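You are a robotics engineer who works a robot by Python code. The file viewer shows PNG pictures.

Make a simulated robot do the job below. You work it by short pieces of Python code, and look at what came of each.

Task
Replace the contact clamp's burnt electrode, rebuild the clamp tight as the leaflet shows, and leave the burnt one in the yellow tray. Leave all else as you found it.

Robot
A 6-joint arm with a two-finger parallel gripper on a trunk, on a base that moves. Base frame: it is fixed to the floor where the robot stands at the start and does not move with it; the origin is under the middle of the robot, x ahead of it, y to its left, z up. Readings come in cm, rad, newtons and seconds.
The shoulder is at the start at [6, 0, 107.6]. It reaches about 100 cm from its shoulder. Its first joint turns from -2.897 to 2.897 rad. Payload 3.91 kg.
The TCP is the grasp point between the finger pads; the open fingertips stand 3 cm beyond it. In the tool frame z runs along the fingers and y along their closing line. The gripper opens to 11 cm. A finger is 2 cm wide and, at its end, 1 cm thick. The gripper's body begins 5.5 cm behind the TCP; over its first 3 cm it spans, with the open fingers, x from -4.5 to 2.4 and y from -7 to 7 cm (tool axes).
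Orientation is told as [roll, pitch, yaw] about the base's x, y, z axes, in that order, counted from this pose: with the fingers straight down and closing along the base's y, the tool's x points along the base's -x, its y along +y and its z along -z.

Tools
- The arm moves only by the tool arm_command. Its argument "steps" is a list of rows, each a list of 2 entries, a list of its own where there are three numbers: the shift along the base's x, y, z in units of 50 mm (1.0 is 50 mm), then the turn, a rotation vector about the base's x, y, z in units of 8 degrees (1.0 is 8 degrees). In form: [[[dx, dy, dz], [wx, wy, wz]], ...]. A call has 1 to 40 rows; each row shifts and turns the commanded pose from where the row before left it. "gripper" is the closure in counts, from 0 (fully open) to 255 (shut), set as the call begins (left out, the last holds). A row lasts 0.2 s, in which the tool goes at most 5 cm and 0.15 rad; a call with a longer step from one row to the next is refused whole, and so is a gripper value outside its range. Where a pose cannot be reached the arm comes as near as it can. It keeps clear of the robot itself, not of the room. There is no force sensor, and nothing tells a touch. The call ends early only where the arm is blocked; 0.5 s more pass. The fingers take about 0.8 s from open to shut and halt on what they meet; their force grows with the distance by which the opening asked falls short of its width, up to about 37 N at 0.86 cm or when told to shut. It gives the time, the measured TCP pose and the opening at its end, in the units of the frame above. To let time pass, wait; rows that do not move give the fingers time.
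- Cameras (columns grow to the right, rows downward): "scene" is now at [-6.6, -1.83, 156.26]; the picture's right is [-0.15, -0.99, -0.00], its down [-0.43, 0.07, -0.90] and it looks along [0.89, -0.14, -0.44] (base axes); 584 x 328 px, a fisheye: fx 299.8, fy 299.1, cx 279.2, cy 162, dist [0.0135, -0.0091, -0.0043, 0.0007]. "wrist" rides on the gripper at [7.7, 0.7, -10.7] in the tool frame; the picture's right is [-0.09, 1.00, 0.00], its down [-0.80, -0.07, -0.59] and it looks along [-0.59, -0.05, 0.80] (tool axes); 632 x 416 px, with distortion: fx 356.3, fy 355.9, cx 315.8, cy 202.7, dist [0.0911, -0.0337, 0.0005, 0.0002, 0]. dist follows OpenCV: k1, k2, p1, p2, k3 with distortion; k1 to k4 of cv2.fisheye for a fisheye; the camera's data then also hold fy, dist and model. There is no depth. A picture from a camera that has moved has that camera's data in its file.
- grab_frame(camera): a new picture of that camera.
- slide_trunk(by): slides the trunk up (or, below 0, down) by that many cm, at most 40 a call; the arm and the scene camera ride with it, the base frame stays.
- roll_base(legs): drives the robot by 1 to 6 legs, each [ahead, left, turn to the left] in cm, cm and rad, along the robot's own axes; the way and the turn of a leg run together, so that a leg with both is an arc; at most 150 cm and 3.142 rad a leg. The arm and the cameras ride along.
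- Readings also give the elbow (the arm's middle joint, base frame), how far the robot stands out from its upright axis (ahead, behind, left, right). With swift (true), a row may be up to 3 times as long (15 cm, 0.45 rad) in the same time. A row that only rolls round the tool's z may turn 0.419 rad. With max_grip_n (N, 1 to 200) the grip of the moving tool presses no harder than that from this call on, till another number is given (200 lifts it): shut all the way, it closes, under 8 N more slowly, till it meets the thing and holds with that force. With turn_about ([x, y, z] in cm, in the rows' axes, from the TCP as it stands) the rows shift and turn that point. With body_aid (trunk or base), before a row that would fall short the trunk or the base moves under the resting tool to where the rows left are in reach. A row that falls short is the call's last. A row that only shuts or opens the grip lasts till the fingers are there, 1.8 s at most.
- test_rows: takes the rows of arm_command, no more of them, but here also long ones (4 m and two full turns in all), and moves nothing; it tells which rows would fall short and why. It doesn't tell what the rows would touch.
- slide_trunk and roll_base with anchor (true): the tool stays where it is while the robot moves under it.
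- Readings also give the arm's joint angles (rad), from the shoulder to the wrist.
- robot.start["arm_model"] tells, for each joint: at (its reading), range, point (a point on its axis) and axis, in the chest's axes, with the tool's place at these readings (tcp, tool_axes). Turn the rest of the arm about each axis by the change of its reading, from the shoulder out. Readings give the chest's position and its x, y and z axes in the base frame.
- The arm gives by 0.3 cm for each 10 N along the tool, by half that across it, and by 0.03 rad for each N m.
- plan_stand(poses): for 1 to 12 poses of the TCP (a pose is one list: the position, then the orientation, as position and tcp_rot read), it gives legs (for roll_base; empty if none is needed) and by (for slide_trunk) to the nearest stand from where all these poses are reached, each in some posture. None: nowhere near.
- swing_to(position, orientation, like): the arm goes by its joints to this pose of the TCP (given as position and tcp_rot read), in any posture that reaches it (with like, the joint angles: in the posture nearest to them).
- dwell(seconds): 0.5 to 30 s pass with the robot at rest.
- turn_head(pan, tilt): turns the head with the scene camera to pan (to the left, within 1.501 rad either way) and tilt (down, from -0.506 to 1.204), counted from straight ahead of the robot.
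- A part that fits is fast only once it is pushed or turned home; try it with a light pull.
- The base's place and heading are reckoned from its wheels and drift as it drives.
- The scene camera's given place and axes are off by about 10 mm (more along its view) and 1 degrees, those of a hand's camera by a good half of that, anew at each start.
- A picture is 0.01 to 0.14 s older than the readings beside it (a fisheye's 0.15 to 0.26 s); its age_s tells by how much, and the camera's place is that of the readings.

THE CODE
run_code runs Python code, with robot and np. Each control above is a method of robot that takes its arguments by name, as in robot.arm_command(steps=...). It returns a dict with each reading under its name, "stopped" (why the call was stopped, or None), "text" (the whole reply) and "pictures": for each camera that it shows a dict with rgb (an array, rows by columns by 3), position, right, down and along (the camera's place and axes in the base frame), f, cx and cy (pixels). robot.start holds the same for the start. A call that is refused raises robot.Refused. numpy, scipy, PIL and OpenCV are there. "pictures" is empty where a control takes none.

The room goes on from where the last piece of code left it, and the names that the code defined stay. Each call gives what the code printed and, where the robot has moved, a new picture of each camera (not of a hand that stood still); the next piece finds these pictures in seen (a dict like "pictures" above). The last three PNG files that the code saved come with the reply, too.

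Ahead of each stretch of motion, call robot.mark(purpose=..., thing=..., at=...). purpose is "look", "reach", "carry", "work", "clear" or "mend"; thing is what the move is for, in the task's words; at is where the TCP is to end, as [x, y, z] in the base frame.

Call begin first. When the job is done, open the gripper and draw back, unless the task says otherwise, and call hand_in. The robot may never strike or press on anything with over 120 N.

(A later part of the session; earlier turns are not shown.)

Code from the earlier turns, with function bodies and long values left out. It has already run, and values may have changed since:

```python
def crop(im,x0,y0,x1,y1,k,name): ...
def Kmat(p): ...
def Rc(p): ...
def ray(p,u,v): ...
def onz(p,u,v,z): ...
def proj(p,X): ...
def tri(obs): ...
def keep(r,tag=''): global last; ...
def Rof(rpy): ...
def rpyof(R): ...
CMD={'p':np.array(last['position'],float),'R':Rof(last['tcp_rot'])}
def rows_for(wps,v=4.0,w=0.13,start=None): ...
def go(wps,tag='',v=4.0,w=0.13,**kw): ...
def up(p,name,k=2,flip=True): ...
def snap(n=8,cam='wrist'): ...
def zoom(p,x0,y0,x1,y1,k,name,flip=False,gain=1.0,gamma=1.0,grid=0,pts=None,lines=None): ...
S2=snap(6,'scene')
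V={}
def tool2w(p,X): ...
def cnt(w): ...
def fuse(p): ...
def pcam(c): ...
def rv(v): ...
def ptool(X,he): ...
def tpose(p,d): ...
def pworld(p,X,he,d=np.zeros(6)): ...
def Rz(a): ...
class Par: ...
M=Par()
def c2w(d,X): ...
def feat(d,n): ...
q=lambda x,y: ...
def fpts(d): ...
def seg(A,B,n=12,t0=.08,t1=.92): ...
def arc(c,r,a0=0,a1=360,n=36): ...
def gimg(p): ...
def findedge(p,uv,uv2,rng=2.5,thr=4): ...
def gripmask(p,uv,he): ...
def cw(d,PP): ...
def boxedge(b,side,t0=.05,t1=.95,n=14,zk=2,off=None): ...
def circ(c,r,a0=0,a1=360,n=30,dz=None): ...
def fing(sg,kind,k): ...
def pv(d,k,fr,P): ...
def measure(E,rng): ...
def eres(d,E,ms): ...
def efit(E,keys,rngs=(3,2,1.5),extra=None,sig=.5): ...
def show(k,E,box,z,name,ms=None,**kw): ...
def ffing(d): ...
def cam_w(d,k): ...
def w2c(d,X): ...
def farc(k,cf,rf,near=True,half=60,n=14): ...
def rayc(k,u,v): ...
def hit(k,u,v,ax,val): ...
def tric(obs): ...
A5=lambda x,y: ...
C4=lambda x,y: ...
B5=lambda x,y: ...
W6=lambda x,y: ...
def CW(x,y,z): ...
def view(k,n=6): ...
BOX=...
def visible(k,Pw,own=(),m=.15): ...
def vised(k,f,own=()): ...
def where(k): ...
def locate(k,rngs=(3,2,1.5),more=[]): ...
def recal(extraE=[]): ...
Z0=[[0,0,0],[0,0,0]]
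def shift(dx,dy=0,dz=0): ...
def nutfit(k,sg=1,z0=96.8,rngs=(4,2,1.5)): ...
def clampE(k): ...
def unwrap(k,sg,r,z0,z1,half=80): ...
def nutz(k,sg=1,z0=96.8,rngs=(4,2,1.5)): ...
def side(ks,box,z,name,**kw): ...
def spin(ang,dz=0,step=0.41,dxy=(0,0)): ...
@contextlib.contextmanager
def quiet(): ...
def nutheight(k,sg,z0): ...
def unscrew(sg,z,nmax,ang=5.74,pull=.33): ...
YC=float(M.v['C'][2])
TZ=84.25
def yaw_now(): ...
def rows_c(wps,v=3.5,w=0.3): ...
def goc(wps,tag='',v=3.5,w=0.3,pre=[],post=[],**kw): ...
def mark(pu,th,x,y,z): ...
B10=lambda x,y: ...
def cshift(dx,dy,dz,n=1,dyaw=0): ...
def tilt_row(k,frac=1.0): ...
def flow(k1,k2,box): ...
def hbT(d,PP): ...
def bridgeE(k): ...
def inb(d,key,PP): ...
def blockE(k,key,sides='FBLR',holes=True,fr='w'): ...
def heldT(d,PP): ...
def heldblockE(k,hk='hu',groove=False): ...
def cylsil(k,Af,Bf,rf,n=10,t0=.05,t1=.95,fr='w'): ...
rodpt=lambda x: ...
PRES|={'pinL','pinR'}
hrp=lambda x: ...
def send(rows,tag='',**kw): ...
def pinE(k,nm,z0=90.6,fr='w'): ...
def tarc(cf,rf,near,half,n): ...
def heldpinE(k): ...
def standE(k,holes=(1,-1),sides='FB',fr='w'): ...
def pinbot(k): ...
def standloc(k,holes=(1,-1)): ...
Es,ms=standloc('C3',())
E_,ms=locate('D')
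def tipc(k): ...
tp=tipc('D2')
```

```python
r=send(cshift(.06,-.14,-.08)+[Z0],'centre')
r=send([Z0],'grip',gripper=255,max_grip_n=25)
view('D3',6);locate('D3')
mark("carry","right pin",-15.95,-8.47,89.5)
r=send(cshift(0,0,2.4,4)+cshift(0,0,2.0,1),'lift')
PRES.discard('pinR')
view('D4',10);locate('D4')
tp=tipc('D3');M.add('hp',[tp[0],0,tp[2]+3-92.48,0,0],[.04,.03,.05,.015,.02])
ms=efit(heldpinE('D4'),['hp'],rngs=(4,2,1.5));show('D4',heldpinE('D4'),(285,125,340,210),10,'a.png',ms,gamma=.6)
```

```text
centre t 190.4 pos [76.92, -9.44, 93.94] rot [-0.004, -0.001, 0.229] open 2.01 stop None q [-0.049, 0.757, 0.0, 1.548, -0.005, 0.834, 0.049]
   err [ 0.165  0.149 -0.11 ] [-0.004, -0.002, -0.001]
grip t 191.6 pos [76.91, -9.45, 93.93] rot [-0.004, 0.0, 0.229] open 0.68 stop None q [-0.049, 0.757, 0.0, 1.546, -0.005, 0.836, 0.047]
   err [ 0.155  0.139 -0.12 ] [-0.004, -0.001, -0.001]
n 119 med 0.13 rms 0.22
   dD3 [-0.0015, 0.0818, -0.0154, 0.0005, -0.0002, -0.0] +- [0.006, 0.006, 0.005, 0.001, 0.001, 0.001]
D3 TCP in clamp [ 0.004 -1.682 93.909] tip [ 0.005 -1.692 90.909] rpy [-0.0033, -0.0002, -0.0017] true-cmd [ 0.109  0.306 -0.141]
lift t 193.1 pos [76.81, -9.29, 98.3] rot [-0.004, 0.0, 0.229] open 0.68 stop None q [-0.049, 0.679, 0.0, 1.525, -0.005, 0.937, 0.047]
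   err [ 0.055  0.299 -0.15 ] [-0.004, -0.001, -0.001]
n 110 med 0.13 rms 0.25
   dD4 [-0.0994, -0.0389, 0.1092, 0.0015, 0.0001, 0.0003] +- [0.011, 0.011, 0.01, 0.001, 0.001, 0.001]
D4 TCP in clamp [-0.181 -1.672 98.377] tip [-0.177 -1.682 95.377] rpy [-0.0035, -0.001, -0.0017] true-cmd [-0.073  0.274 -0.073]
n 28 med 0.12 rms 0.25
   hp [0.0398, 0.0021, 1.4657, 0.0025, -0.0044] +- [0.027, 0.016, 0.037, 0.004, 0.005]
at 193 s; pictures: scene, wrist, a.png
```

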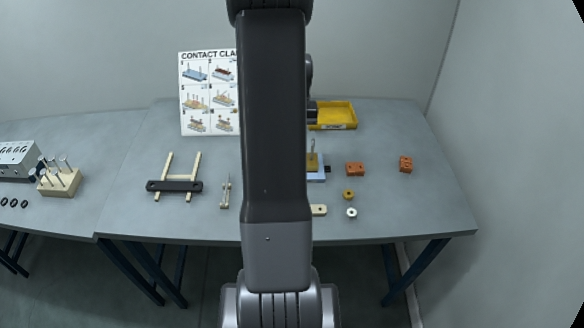

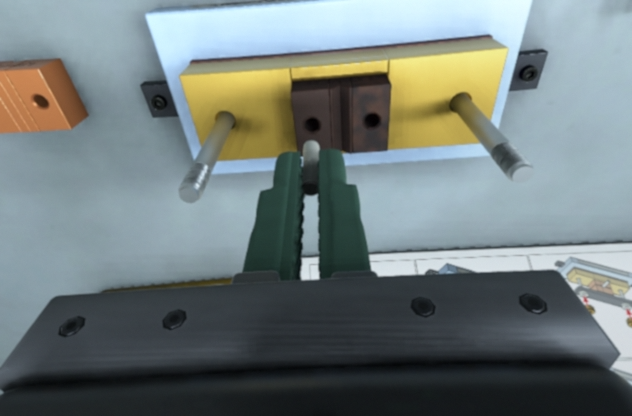

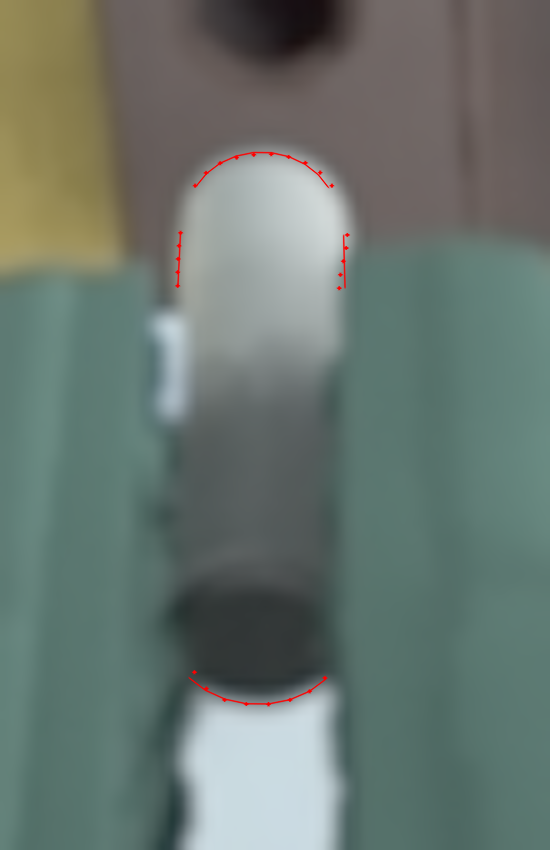

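```python
OFF=np.array([0.05,0.13,-0.17])
r=goc([(-5,-4,98.6,0),(-14,-8,96.5,0),(-15.92,-8.47,94,0),(-15.92,-8.47,91.1,0,1.0)],'over stand',w=.148)
view('E',8);Es,ms=standloc('E',());print('pin bottom',pinbot('E'))
show('E',Es+heldpinE('E')[:2],(250,70,480,210),6,'a.png',ms,gamma=.8)
```

```text
over stand t 195.2 pos [62.83, -19.17, 91.09] rot [-0.003, 0.003, 0.228] open 0.68 stop None q [0.122, 0.63, 0.0, 1.995, -0.007, 0.517, -0.119]
   err [-0.024  0.479 -0.18 ] [-0.004, 0.002, -0.002]
   in clamp frame [-15.913  -8.113  91.09 ]
n 29 med 0.06 rms 0.11
   dE [-0.0119, 0.0007, -0.0457, -0.0002, -0.0, 0.0002] +- [0.016, 0.016, 0.027, 0.002, 0.002, 0.002]
E TCP in clamp [-15.927  -8.163  91.016] tip [-15.933  -8.171  88.016] rpy [-0.0028, 0.002, -0.0019] true-cmd [-0.027  0.427 -0.254]
pin bottom [-15.986  -8.191  85.911]
at 195 s; pictures: scene, wrist, a.png
```

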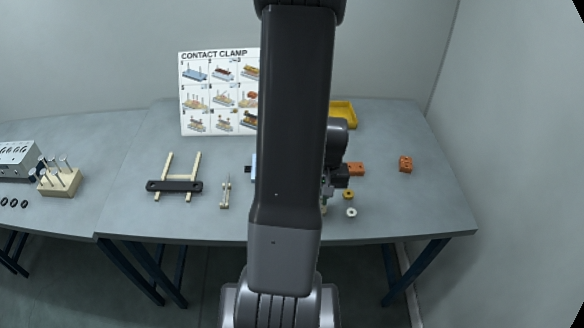

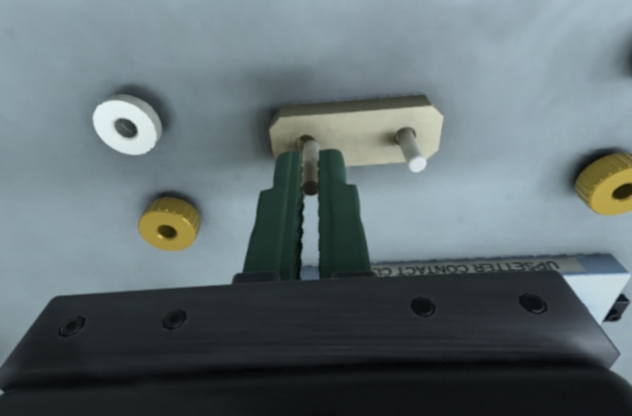

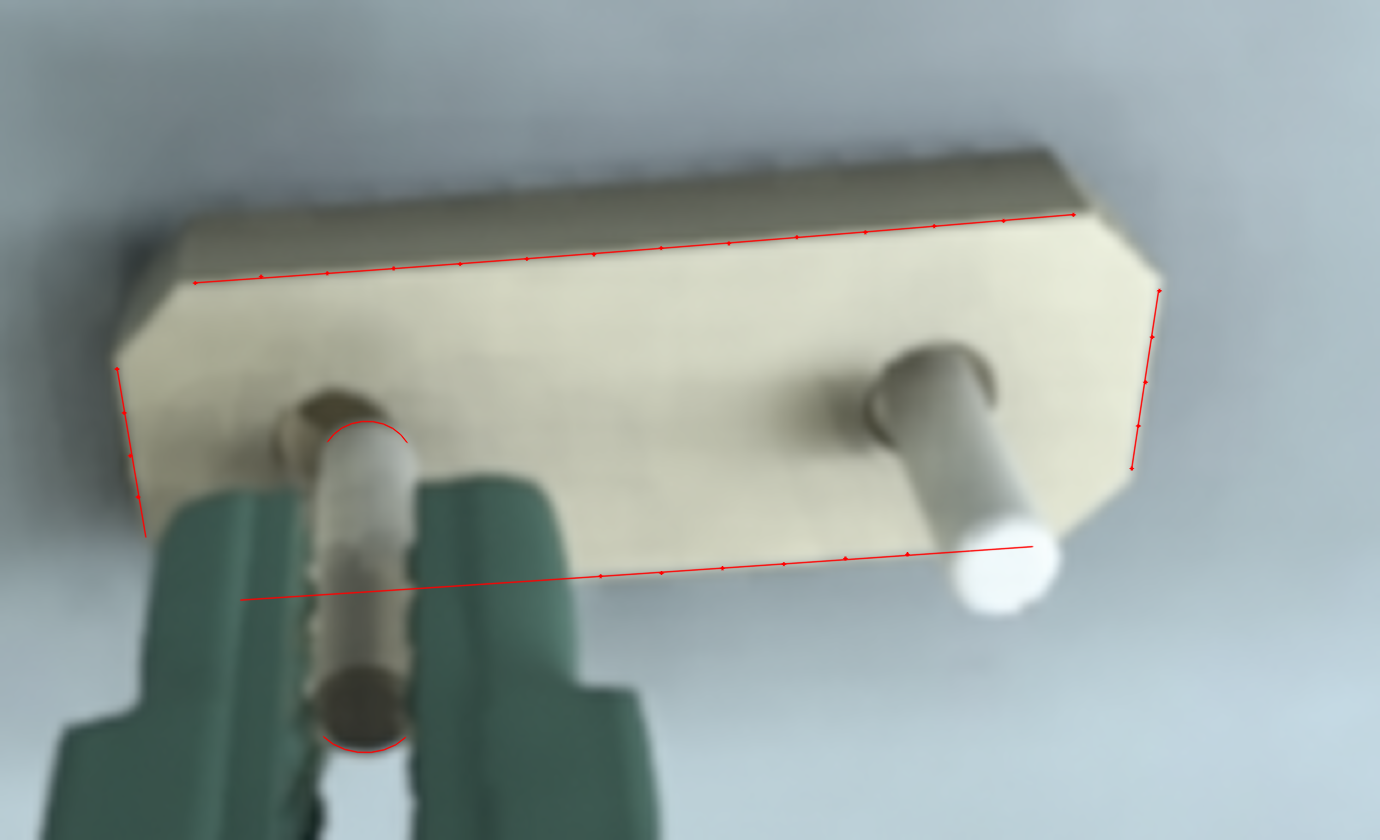

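```python
r=send(cshift(.03,-.27,-.15)+[Z0],'approach')
view('E2',6);Es,ms=standloc('E2',());pb=pinbot('E2');print('pin bottom',pb)
e=np.array([-15.95,-8.474])-pb[:2]
assert np.linalg.norm(e)<.16
r=send(cshift(e[0]*.7,e[1]*.7,-.1)+cshift(0,0,85.05-pb[2]+.1,3),'enter')
view('E3',6);Es,ms=standloc('E3',());pb=pinbot('E3');print('pin bottom',pb)
show('E3',Es+heldpinE('E3')[:2],(250,70,480,210),6,'a.png',ms,gamma=.8)
```

```text
approach t 195.9 pos [63.06, -19.57, 90.95] rot [-0.003, 0.001, 0.228] open 0.68 stop None q [0.131, 0.635, 0.0, 1.99, -0.007, 0.517, -0.129]
   err [ 0.115  0.335 -0.17 ] [-0.003, 0.0, -0.002]
n 29 med 0.08 rms 0.12
   dE2 [-0.0216, 0.0168, -0.0094, 0.0, -0.0001, 0.0004] +- [0.016, 0.016, 0.027, 0.002, 0.002, 0.002]
E2 TCP in clamp [-15.816  -8.504  90.895] tip [-15.816  -8.512  87.895] rpy [-0.0025, -0.0001, -0.0019] true-cmd [ 0.068  0.376 -0.225]
pin bottom [-15.865  -8.531  85.79 ]
enter t 197.2 pos [62.93, -19.58, 90.27] rot [-0.002, 0.004, 0.228] open 0.68 stop None q [0.131, 0.654, 0.0, 1.99, -0.007, 0.501, -0.129]
   err [ 0.052  0.3   -0.11 ] [-0.003, 0.003, -0.002]
n 28 med 0.07 rms 0.21
   dE3 [0.0037, -0.0002, -0.0189, -0.0001, -0.0002, -0.0] +- [0.015, 0.016, 0.029, 0.002, 0.002, 0.002]
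E3 TCP in clamp [-15.883  -8.487  90.246] tip [-15.894  -8.494  87.246] rpy [-0.0023, 0.0035, -0.002] true-cmd [ 0.066  0.353 -0.134]
pin bottom [-15.95   -8.512  85.141]
at 197 s; pictures: scene, wrist, a.png
```

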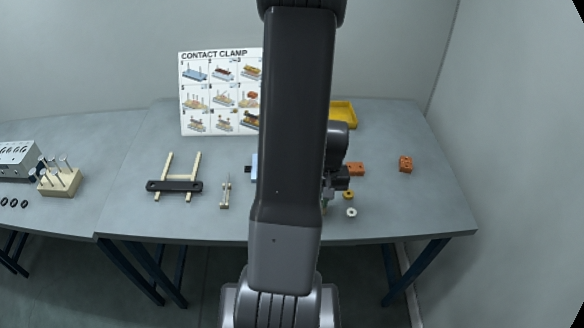

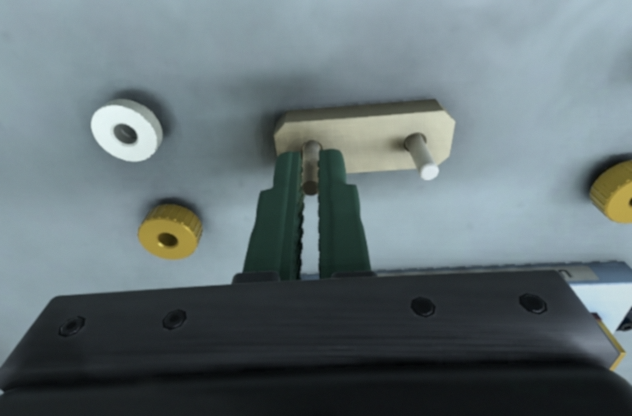

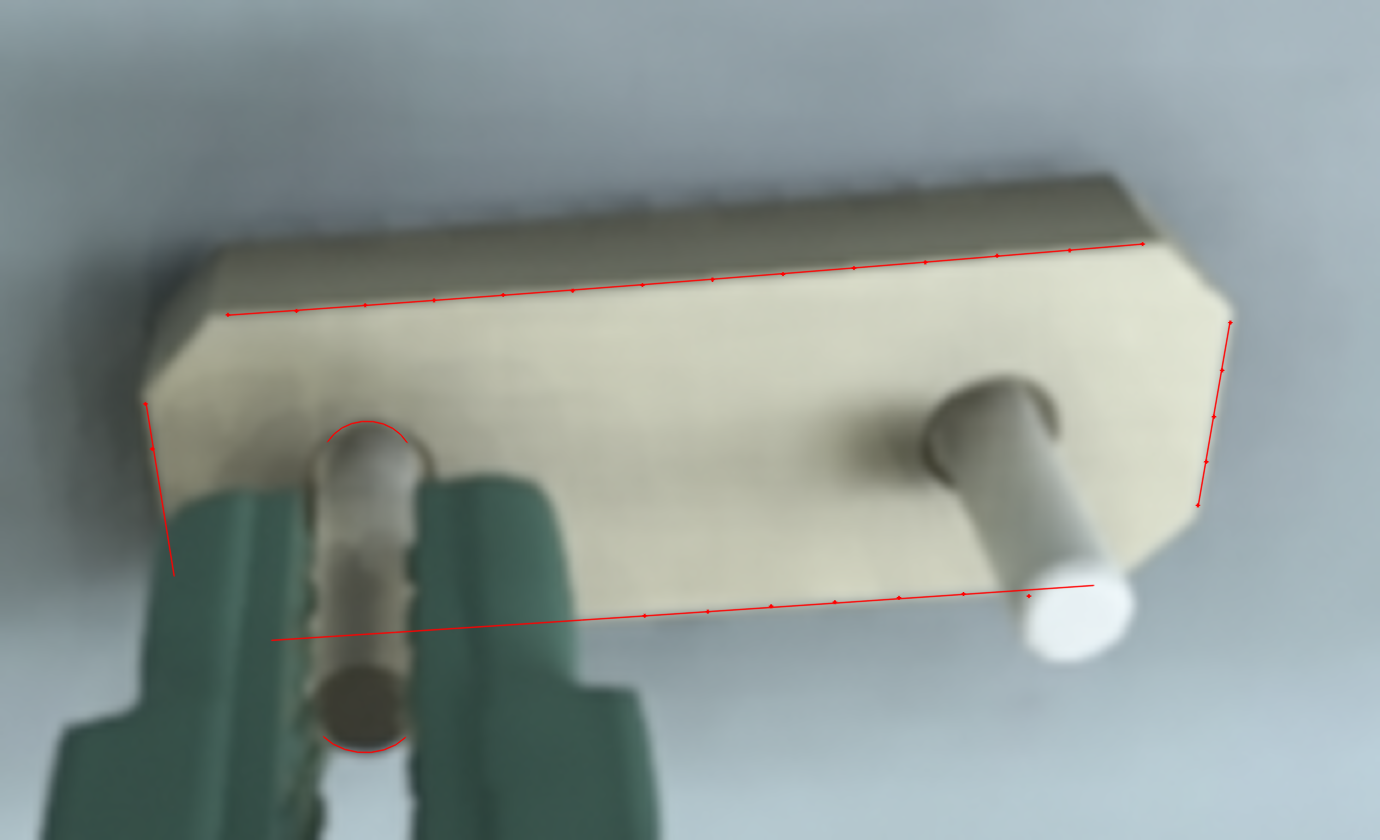

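```python
r=send(cshift(0,0,-.72,3),'seat')
view('E4',4);standloc('E4',());print('pin bottom',pinbot('E4'))
assert pinbot('E4')[2]<84.8
mark("clear","right pin",-15.95,-8.47,93)
r=send([Z0],'release',gripper=cnt(2.0))
view('E5',4)
r=send(cshift(0,0,3.4,2),'up')
mark("reach","burnt electrode",0,0,92)
OFF=np.array([0.13,0.3,-0.2])
r=goc([(-10,-3,98,0),(-3,0,98,0),(0,0,95.5,0,1.5)],'to burnt',w=.148,gripper=cnt(6.6))
view('F',6);E_,ms=locate('F')
zoom(V['u3'],70,240,280,300,6,'a.png',grid=10);zoom(V['n2'],0,240,220,325,6,'b.png',grid=10)
```

```text
seat t 197.9 pos [62.96, -19.59, 89.49] rot [-0.002, 0.004, 0.228] open 0.68 stop None q [0.133, 0.672, 0.0, 1.991, -0.003, 0.48, -0.133]
   err [ 0.082  0.29  -0.17 ] [-0.003, 0.003, -0.002]
n 28 med 0.09 rms 0.26
   dE4 [0.0082, 0.0156, 0.0403, 0.0, -0.0003, 0.0009] +- [0.015, 0.015, 0.027, 0.002, 0.002, 0.002]
E4 TCP in clamp [-15.882  -8.508  89.559] tip [-15.892  -8.51   86.559] rpy [-0.0008, 0.0036, -0.0006] true-cmd [ 0.072  0.333 -0.101]
pin bottom [-15.949  -8.526  84.454]
release t 198.7 pos [62.96, -19.56, 89.4] rot [-0.002, 0.004, 0.228] open 1.93 stop None q [0.134, 0.677, 0.0, 1.99, -0.003, 0.476, -0.134]
   err [ 0.082  0.32  -0.26 ] [-0.003, 0.003, -0.002]
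up t 199.5 pos [62.98, -19.66, 92.82] rot [-0.002, 0.004, 0.228] open 1.93 stop None q [0.133, 0.583, 0.0, 1.981, -0.003, 0.579, -0.134]
   err [ 0.102  0.22  -0.24 ] [-0.003, 0.003, -0.002]
to burnt t 201.6 pos [76.32, -7.66, 95.57] rot [-0.003, 0.006, 0.226] open 6.67 stop None q [-0.082, 0.724, 0.0, 1.546, -0.003, 0.876, 0.082]
   err [-0.027  0.286 -0.13 ] [-0.004, 0.005, -0.004]
   in clamp frame [-0.156  0.023 95.57 ]
n 126 med 0.12 rms 0.24
   dF [0.0288, -0.0296, -0.0129, 0.0002, -0.002, 0.0008] +- [0.006, 0.007, 0.006, 0.001, 0.001, 0.001]
F TCP in clamp [-0.212 -0.046 95.547] tip [-0.226 -0.055 92.547] rpy [-0.0029, 0.0044, -0.0031] true-cmd [-0.066  0.207 -0.153]
at 202 s; pictures: scene, wrist, a.png, b.png
```

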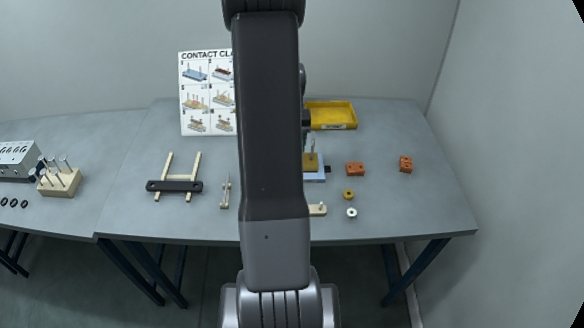

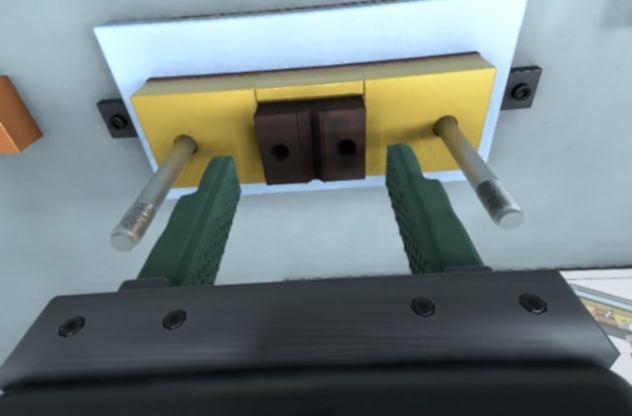

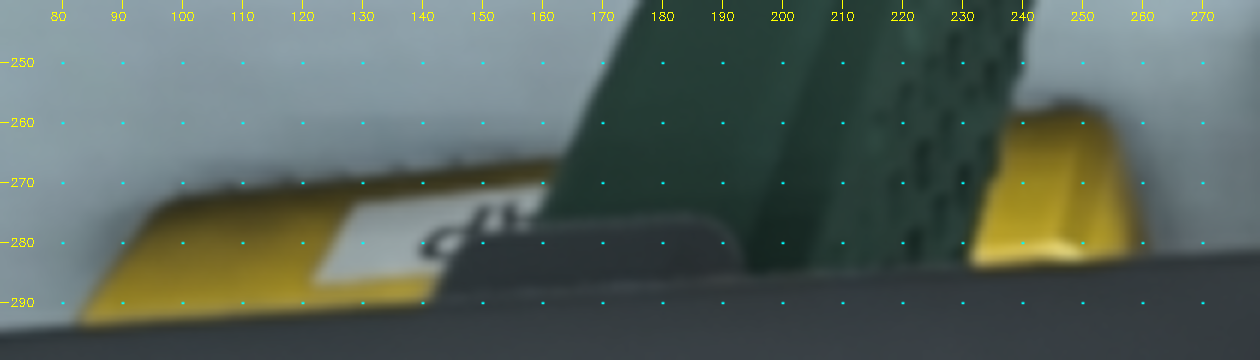

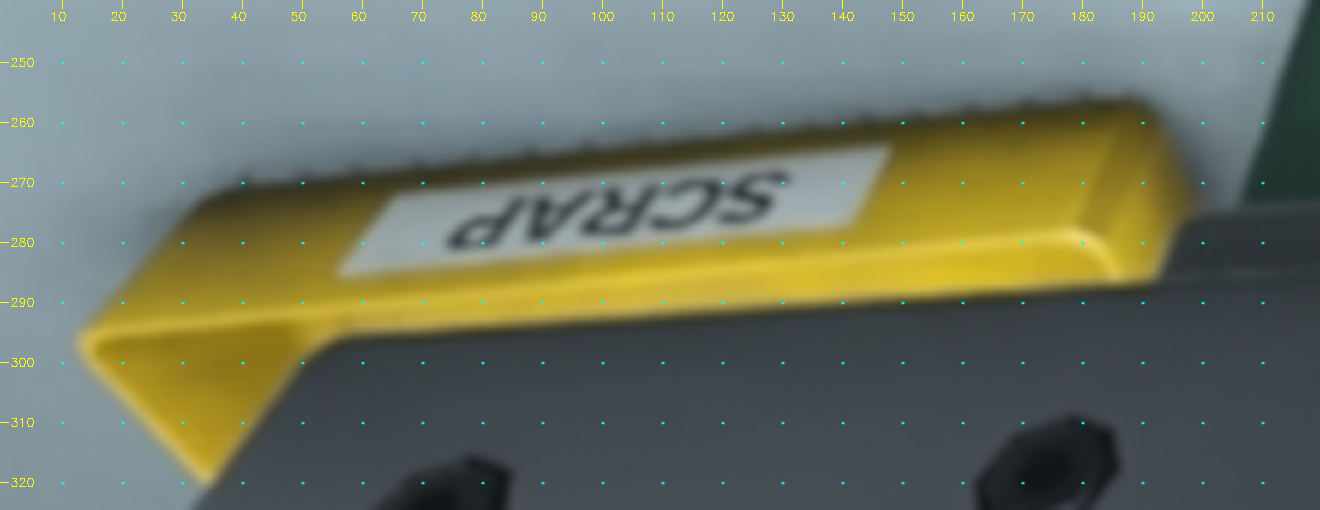

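```python
a1=hit('n2',36,271,2,TZ);a2=hit('n2',188,256,2,TZ);print(a1,a2,hit('n2',14,295,0,a1[0]),hit('n2',180,278,0,a2[0]))
print([w2c(M.v,onz(S2,*uv,z))[0] for uv,z in(((309,130),TZ),((356.5,129),TZ),((304.5,101),87.5),((350.5,100.5),87.5))])
print('leaflet BR',hit('t',286,254,2,TZ))
r=send(cshift(.2,.02,-1.2)+cshift(0,0,-2.35,3),'burnt in')
view('F2',4);locate('F2')
for tx,pit in((24,0),(24,-.2),(26,-.3)):
    rows,_,_=rows_for([(CMD['p']+[0,0,9],None),(CW(tx,-15,97),[0,pit,YC]),(CW(tx,-15,88.5),[0,pit,YC])],v=20,w=1)
    print(tx,pit,robot.test_rows(steps=rows)['text'])
```

```text
[ 19.507 -24.954  84.25 ] [18.788 -8.188 84.25 ] [ 19.507 -25.094  87.494] [18.788 -8.072 87.393]
[array([19.071, -8.378, 84.25 ]), array([ 19.867, -26.105,  84.25 ]), array([32.799, -7.563, 87.5  ]), array([ 33.718, -25.972,  87.5  ])]
leaflet BR [16.421 -4.294 84.25 ]
burnt in t 202.8 pos [76.59, -7.56, 91.96] rot [-0.003, 0.006, 0.226] open 6.67 stop None q [-0.082, 0.794, 0.0, 1.553, -0.003, 0.799, 0.082]
   err [ 0.053  0.321 -0.19 ] [-0.004, 0.005, -0.004]
n 82 med 0.18 rms 0.23
   dF2 [-0.0313, -0.017, 0.0153, -0.0022, 0.0006, 0.0001] +- [0.008, 0.014, 0.007, 0.001, 0.001, 0.001]
F2 TCP in clamp [ 0.063  0.006 91.961] tip [ 0.042 -0.008 88.961] rpy [-0.0044, 0.0071, -0.004] true-cmd [ 0.     0.255 -0.189]
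24 0 every row is in reach
24 -0.2 every row is in reach
26 -0.3 every row is in reach
at 203 s; pictures: scene, wrist
```

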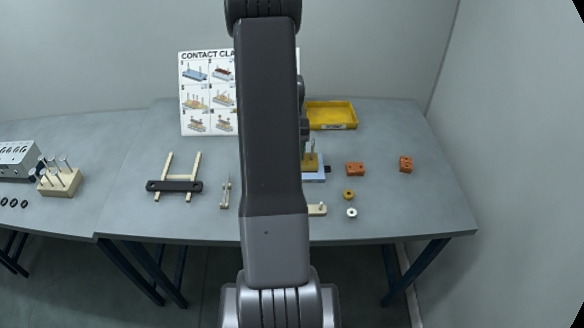

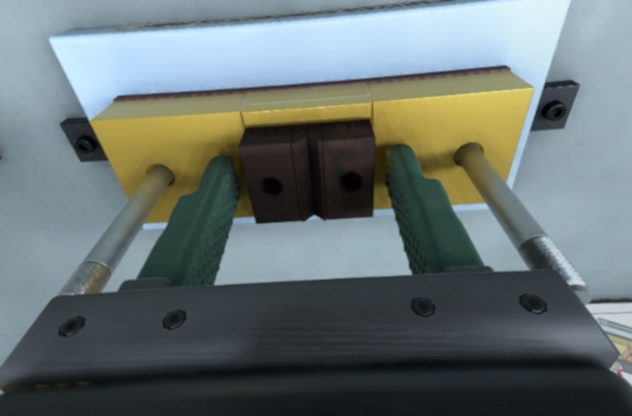

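```python
r=send([Z0],'grip',gripper=255,max_grip_n=200)
view('F3',6);locate('F3')
mark("carry","burnt electrode",24.5,-17,88.8)
r=send(cshift(0,0,1.5,3)+cshift(0,0,3,2)+cshift(3,0,3.5,2),'lift')
PRES.discard('lower');BOX['held']=([1,-2.7,95.5],[5,2.7,98.3]);PRES.add('held')
view('G',10);locate('G');PRES.discard('held')
zoom(V['G'],220,0,400,240,5.5,'a.png',grid=20)
```

```text
grip t 204.1 pos [76.52, -7.67, 92.03] rot [-0.002, 0.001, 0.227] open 5.39 stop None q [-0.082, 0.791, 0.0, 1.557, -0.005, 0.794, 0.084]
   err [-0.017  0.211 -0.12 ] [-0.002, 0.001, -0.003]
n 83 med 0.24 rms 0.25
   dF3 [-0.0295, 0.071, -0.0049, -0.0011, 0.001, -0.0007] +- [0.008, 0.014, 0.007, 0.001, 0.001, 0.001]
F3 TCP in clamp [ 0.037 -0.008 92.02 ] tip [ 0.029 -0.02  89.02 ] rpy [-0.0038, 0.0024, -0.0036] true-cmd [-0.023  0.235 -0.13 ]
lift t 205.9 pos [79.44, -6.48, 100.01] rot [-0.002, 0.003, 0.227] open 5.39 stop None q [-0.084, 0.705, 0.0, 1.415, -0.003, 1.023, 0.082]
   err [-0.019  0.718 -0.14 ] [-0.003, 0.002, -0.003]
n 92 med 0.11 rms 0.25
   dG [-0.1069, -0.1552, -0.0163, -0.0009, 0.0008, 0.0003] +- [0.007, 0.008, 0.009, 0.001, 0.001, 0.001]
G TCP in clamp [ 2.924  0.273 99.969] tip [ 2.914  0.263 96.969] rpy [-0.0033, 0.0032, -0.0036] true-cmd [-0.196  0.483 -0.181]
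at 206 s; pictures: scene, wrist, a.png
```

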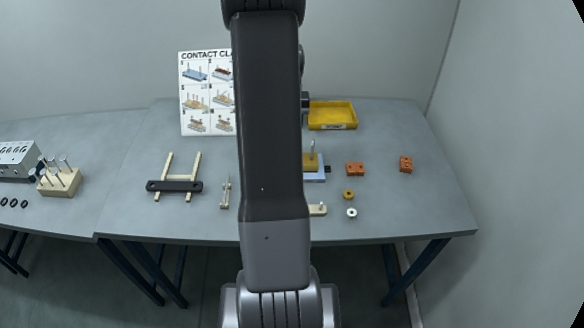

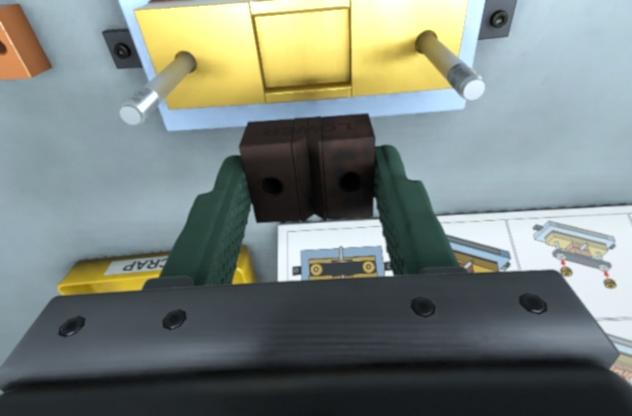

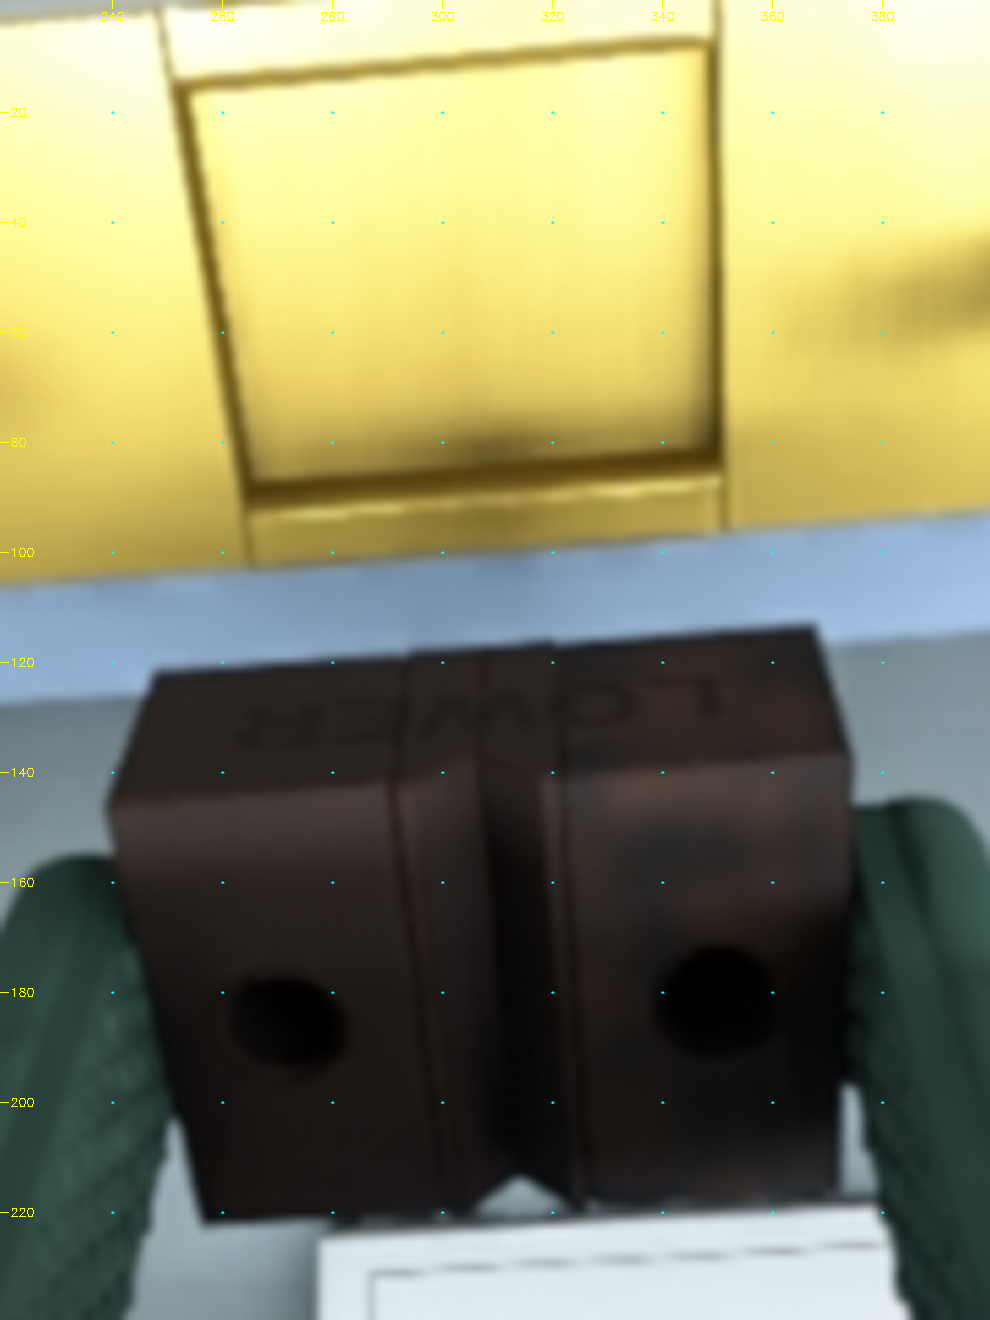

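```python
for uv in[(250.8,14),(350,5.6),(264.3,93.5),(350.6,87.2)]:print('rim',hit('G',*uv,2,88.645))
print('floor',hit('G',265.5,87.3,0,2.06),hit('G',347.5,81.3,0,2.06))
M.add('he_',[0,0,1.79,0,0],[.1,.1,.03,.01,.005]);M.add('hl',2.4,.3)
def heldblockE(k,hk='hu'):
    S=lambda A,B,n=10:(k,'t',lambda d:heldT(d,seg(A,B,n,0,1)))
    E=[S([-2,-2.4,0],[-2,-.9,0]),S([-2,2.4,0],[-2,.9,0]),S([-1.85,2.69,0],[-1.3,2.69,0],4),S([-1.85,-2.69,0],[-1.3,-2.69,0],4)]
    E+=[(k,'t',lambda d,sg=sg:heldT(d,seg([2,sg*2.5,d[hk]],[2,sg*.9,d[hk]],10,0,1))) for sg in(1,-1)]
    E+=[(k,'t',lambda d,sg=sg:heldT(d,seg([2,sg*2.69,.2],[2,sg*2.69,d[hk]-.2],6,0,1))) for sg in(1,-1)]
    return E
ms=efit(heldblockE('G','hl'),['he_','hl'],rngs=(3,2,1.5))
r=goc([(8,-9,101,0),(17,-16,99,0),(24.5,-17,95,0),(24.5,-17,91,0,2)],'over tray',w=.148)
view('H',6);up(V['H'],'a.png',flip=False)
```

```text
rim [-2.197 -2.698 88.645]
rim [-2.18   2.739 88.645]
rim [ 2.165 -2.707 88.645]
rim [ 2.188  2.706 88.645]
floor [ 2.06  -2.709 87.806] [ 2.06   2.568 87.886]
n 55 med 0.17 rms 0.34
   he_ [-0.0701, -0.0084, 1.7347, 0.0012, -0.0002] +- [0.017, 0.007, 0.019, 0.002, 0.005]
   hl 2.5663 +- 0.026
over tray t 209.5 pos [103.99, -18.52, 91.14] rot [-0.002, 0.001, 0.227] open 5.39 stop None q [0.168, 1.358, 0.0, 0.346, -0.003, 1.438, -0.169]
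   err [-0.085  0.401 -0.06 ] [-0.002, 0.001, -0.003]
   in clamp frame [ 24.314 -16.853  91.14 ]
at 210 s; pictures: scene, wrist, a.png
```

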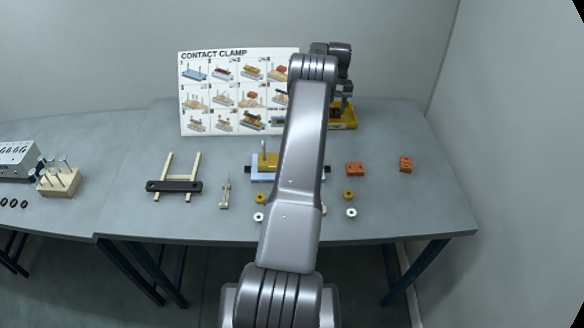

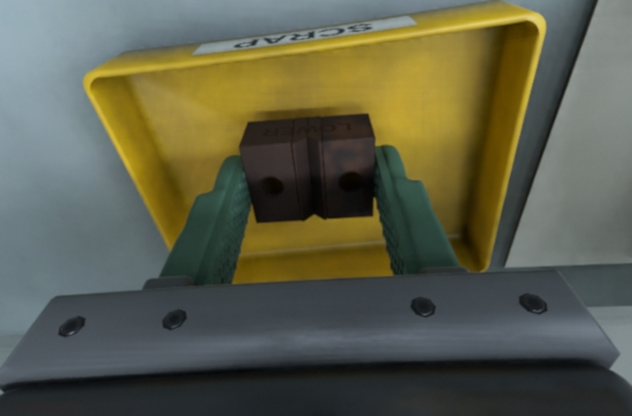

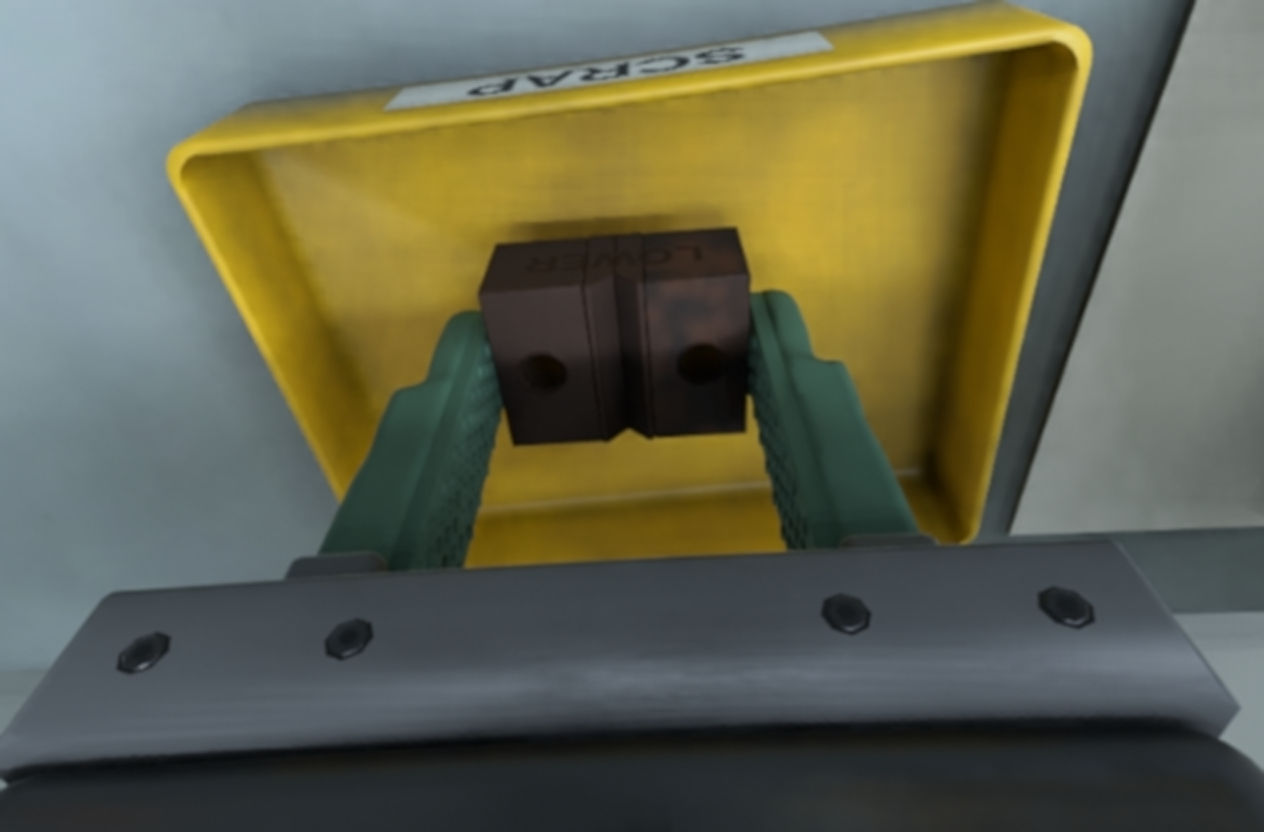

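```python
r=send(cshift(0,0,-1.4,2)+cshift(0,0,-1.15,3),'burnt down')
view('H2',4);where('H2');where('H')
```

```text
burnt down t 210.8 pos [104.14, -18.56, 88.55] rot [0.0, 0.003, 0.227] open 5.39 stop None q [0.168, 1.391, 0.0, 0.347, -0.003, 1.401, -0.169]
   err [ 0.065  0.361 -0.1  ] [-0.001, 0.003, -0.003]
H2 TCP in clamp [ 24.458 -16.911  88.536] tip [ 24.453 -16.914  85.536] rpy [-0.001, 0.0018, -0.0031] true-cmd [ 0.069  0.378 -0.114]
H TCP in clamp [ 24.315 -16.854  91.088] tip [ 24.31  -16.86   88.088] rpy [-0.002, 0.0016, -0.0036] true-cmd [-0.083  0.401 -0.112]
at 211 s; pictures: scene, wrist
```

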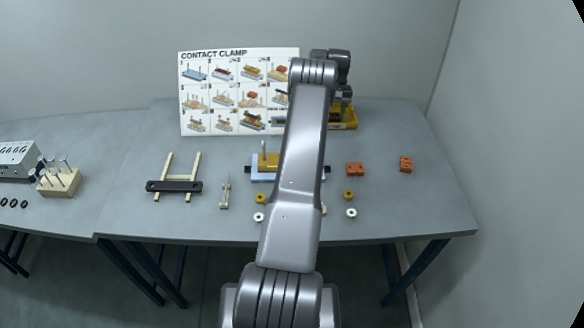

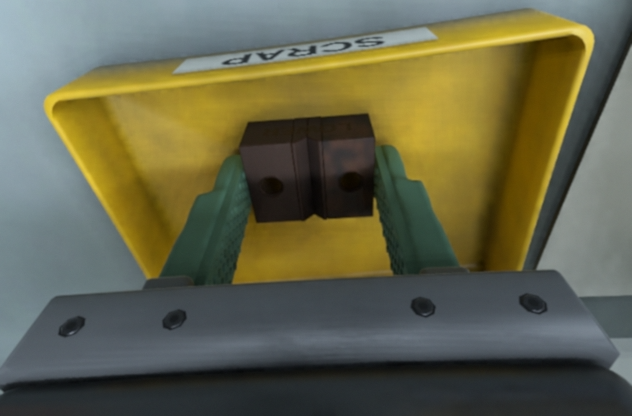

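```python
mark("clear","burnt electrode",24,-17,95)
r=send([Z0],'release',gripper=cnt(7.2))
view('H3',4)
zoom(V['w'],110,155,165,205,14,'a.png',grid=10);zoom(S2,392,148,420,180,24,'b.png',grid=5)
print(w2c(M.v,onz(S2,406.6,158,86.65)),w2c(M.v,onz(S2,406.6,164.8,86.65)))
print(w2c(M.v,onz(S2,301.5,208.6,85.45)),w2c(M.v,onz(S2,320,208.4,85.45)))
print(hit('w',134.5,181,2,86.65))
```

```text
release t 211.7 pos [104.17, -18.51, 88.58] rot [0.0, 0.003, 0.227] open 7.18 stop None q [0.168, 1.395, 0.0, 0.34, -0.003, 1.407, -0.169]
   err [ 0.095  0.411 -0.07 ] [-0.001, 0.003, -0.003]
[[  2.362 -39.8    86.65 ]] [[ -0.749 -38.796  86.65 ]]
[[-15.933  -3.564  85.45 ]] [[-15.967  -8.685  85.45 ]]
[ -0.882 -38.04   86.65 ]
at 212 s; pictures: scene, wrist, a.png, b.png
```

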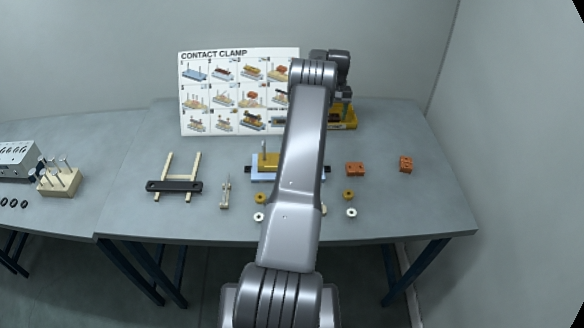

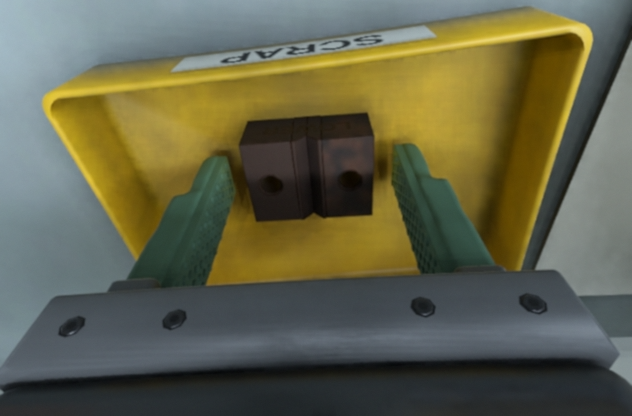

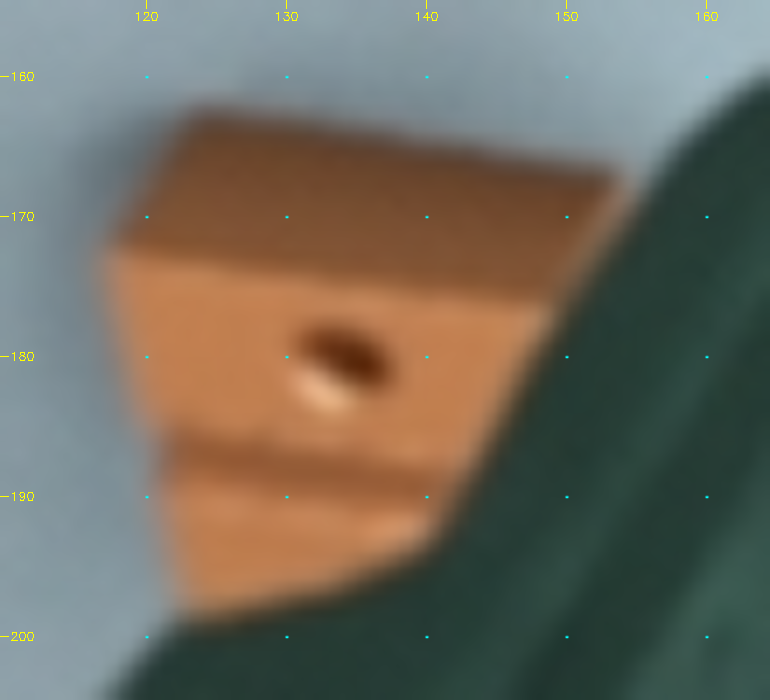

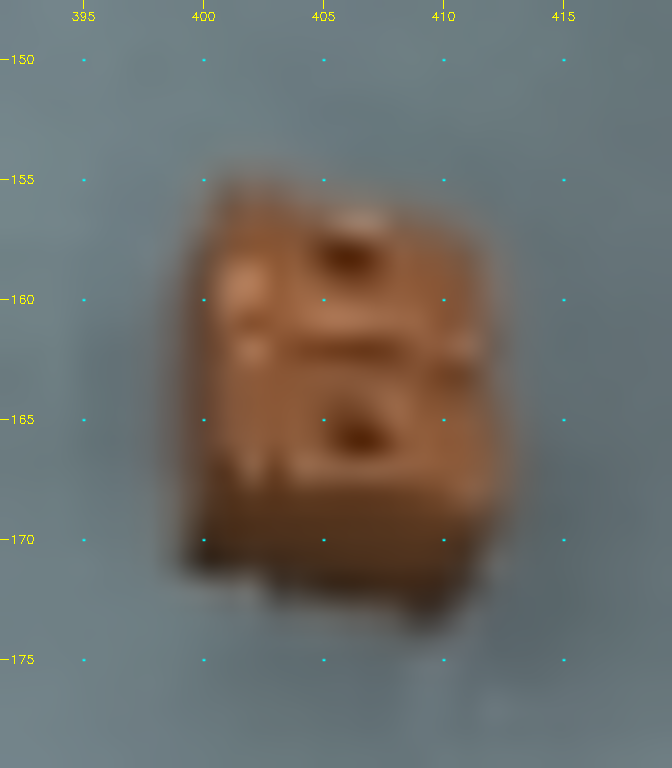

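```python
r=send(cshift(-.6,0,5.5,3),'up')
mark("reach","new electrode",0.75,-38.5,88.4)
OFF=np.array([0.1,0.3,-0.15])
r=goc([(15,-26,97.5,0.5),(2,-37.5,96,1.15),(0.75,-38.5,93,1.29,1.5)],'to new',w=.148)
view('I',10);where('I')
zoom(V['I'],220,60,400,240,5.5,'a.png',grid=20)
```

```text
up t 212.6 pos [103.55, -18.82, 94.01] rot [0.0, 0.003, 0.227] open 7.18 stop None q [0.171, 1.316, 0.0, 0.358, -0.003, 1.468, -0.173]
   err [ 0.06   0.238 -0.14 ] [-0.001, 0.003, -0.003]
to new t 215.4 pos [86.03, -45.13, 92.97] rot [-0.003, 0.001, 1.515] open 7.18 stop None q [0.581, 1.033, 0.0, 0.991, -0.002, 1.115, -1.871]
   err [ 0.156  0.134 -0.18 ] [-0.001, -0.003, -0.005]
   in clamp frame [  0.767 -38.674  92.97 ]
I TCP in clamp [  0.75  -38.61   93.009] tip [  0.754 -38.615  90.009] rpy [-0.0016, 0.0011, 1.2847] true-cmd [ 0.125  0.193 -0.141]
at 215 s; pictures: scene, wrist, a.png
```

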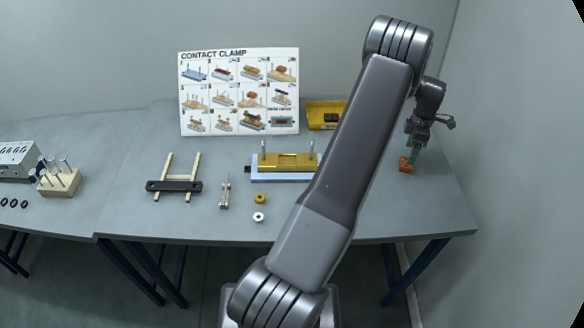

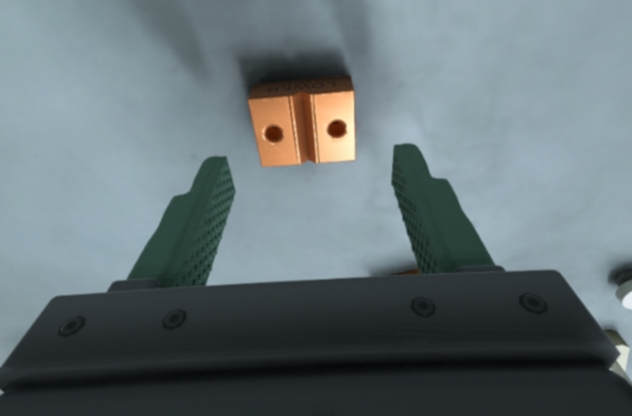

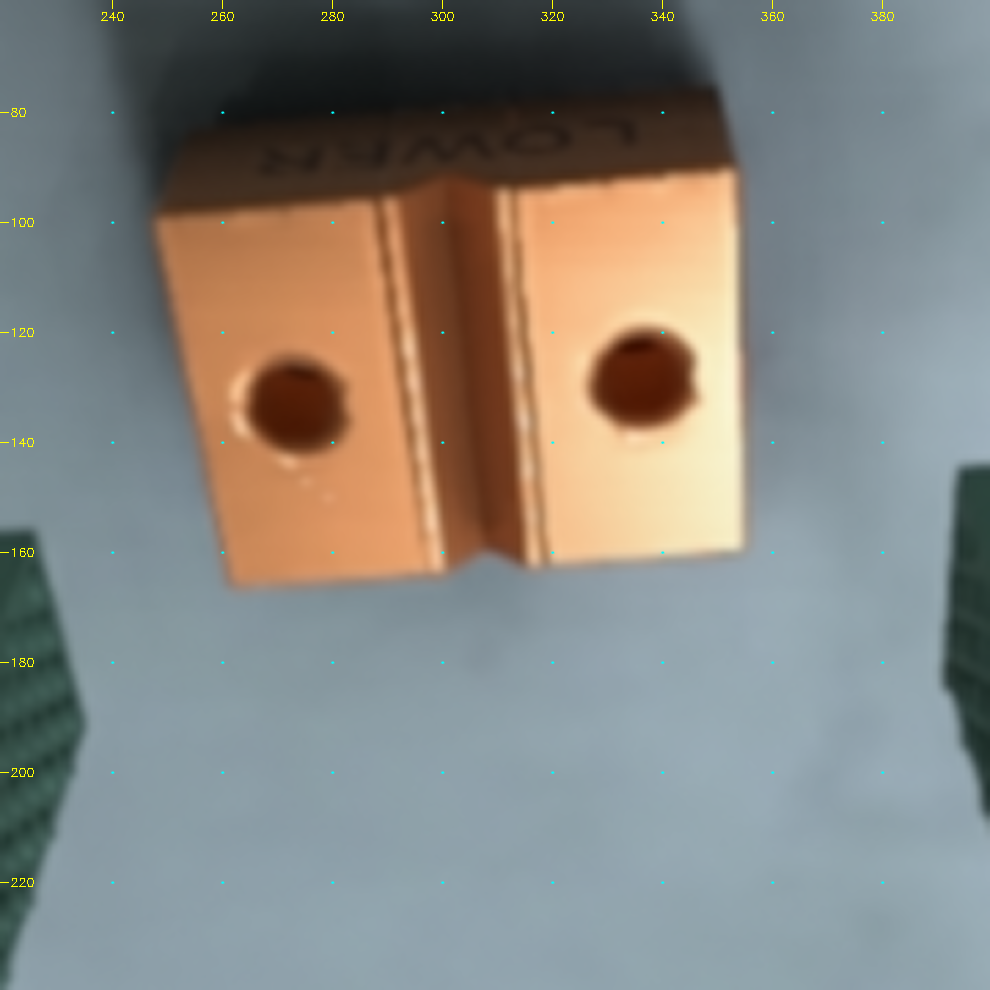

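```python
c=np.array([hit('I',*uv,2,86.65) for uv in[(247.7,99),(353.5,90.3),(261,166.5),(355,159.5)]]);print(c)
M.add('nw',[*c.mean(0)[:2],86.65,1.29],[1,1,.15,.1]);M.v['ue']=np.array([2,2.69])
En=blockE('I','nw','FBLR',False);ms=efit(En,['nw'],rngs=(3,2,1.5))
t,R=tpose(V['I'],M.v['dI']);tp=tipc('I');nw=M.v['nw']
dy=nw[3]-rpyof(Rz(YC).T@R)[2];print(nw[:2]-tp[:2],dy)
r=send(cshift(nw[0]-tp[0],nw[1]-tp[1]-.04,-1.6,2,dy)+cshift(0,0,85.5-tp[2]+1.6,3),'new in',gripper=cnt(6.6))
view('I2',6);En2=blockE('I2','nw','FBLR',False);efit(En2,['dI2'],rngs=(4,2,1.5));where('I2')
```

```text
[[  2.971 -41.577  86.65 ]
 [ -2.032 -40.155  86.65 ]
 [  4.058 -37.888  86.65 ]
 [ -0.996 -36.46   86.65 ]]
n 61 med 0.15 rms 0.3
   nw [1.1258, -38.7558, 86.0289, 1.2943] +- [0.007, 0.013, 0.029, 0.003]
[ 0.372 -0.141] 0.009579981028804418
new in t 216.9 pos [86.32, -45.11, 88.41] rot [0.0, 0.001, 1.525] open 6.6 stop None q [0.579, 1.108, 0.0, 0.984, -0.002, 1.051, -1.878]
   err [ 0.043  0.246 -0.231] [-0.001, 0.0, -0.004]
n 59 med 0.23 rms 0.37
   dI2 [0.1285, -0.0784, -0.0562, 0.0007, -0.0004, 0.0001] +- [0.007, 0.012, 0.019, 0.002, 0.002, 0.002]
I2 TCP in clamp [  1.135 -38.776  88.335] tip [  1.133 -38.774  85.335] rpy [0.001, -0.0003, 1.294] true-cmd [ 0.135  0.21  -0.305]
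at 217 s; pictures: scene, wrist
```

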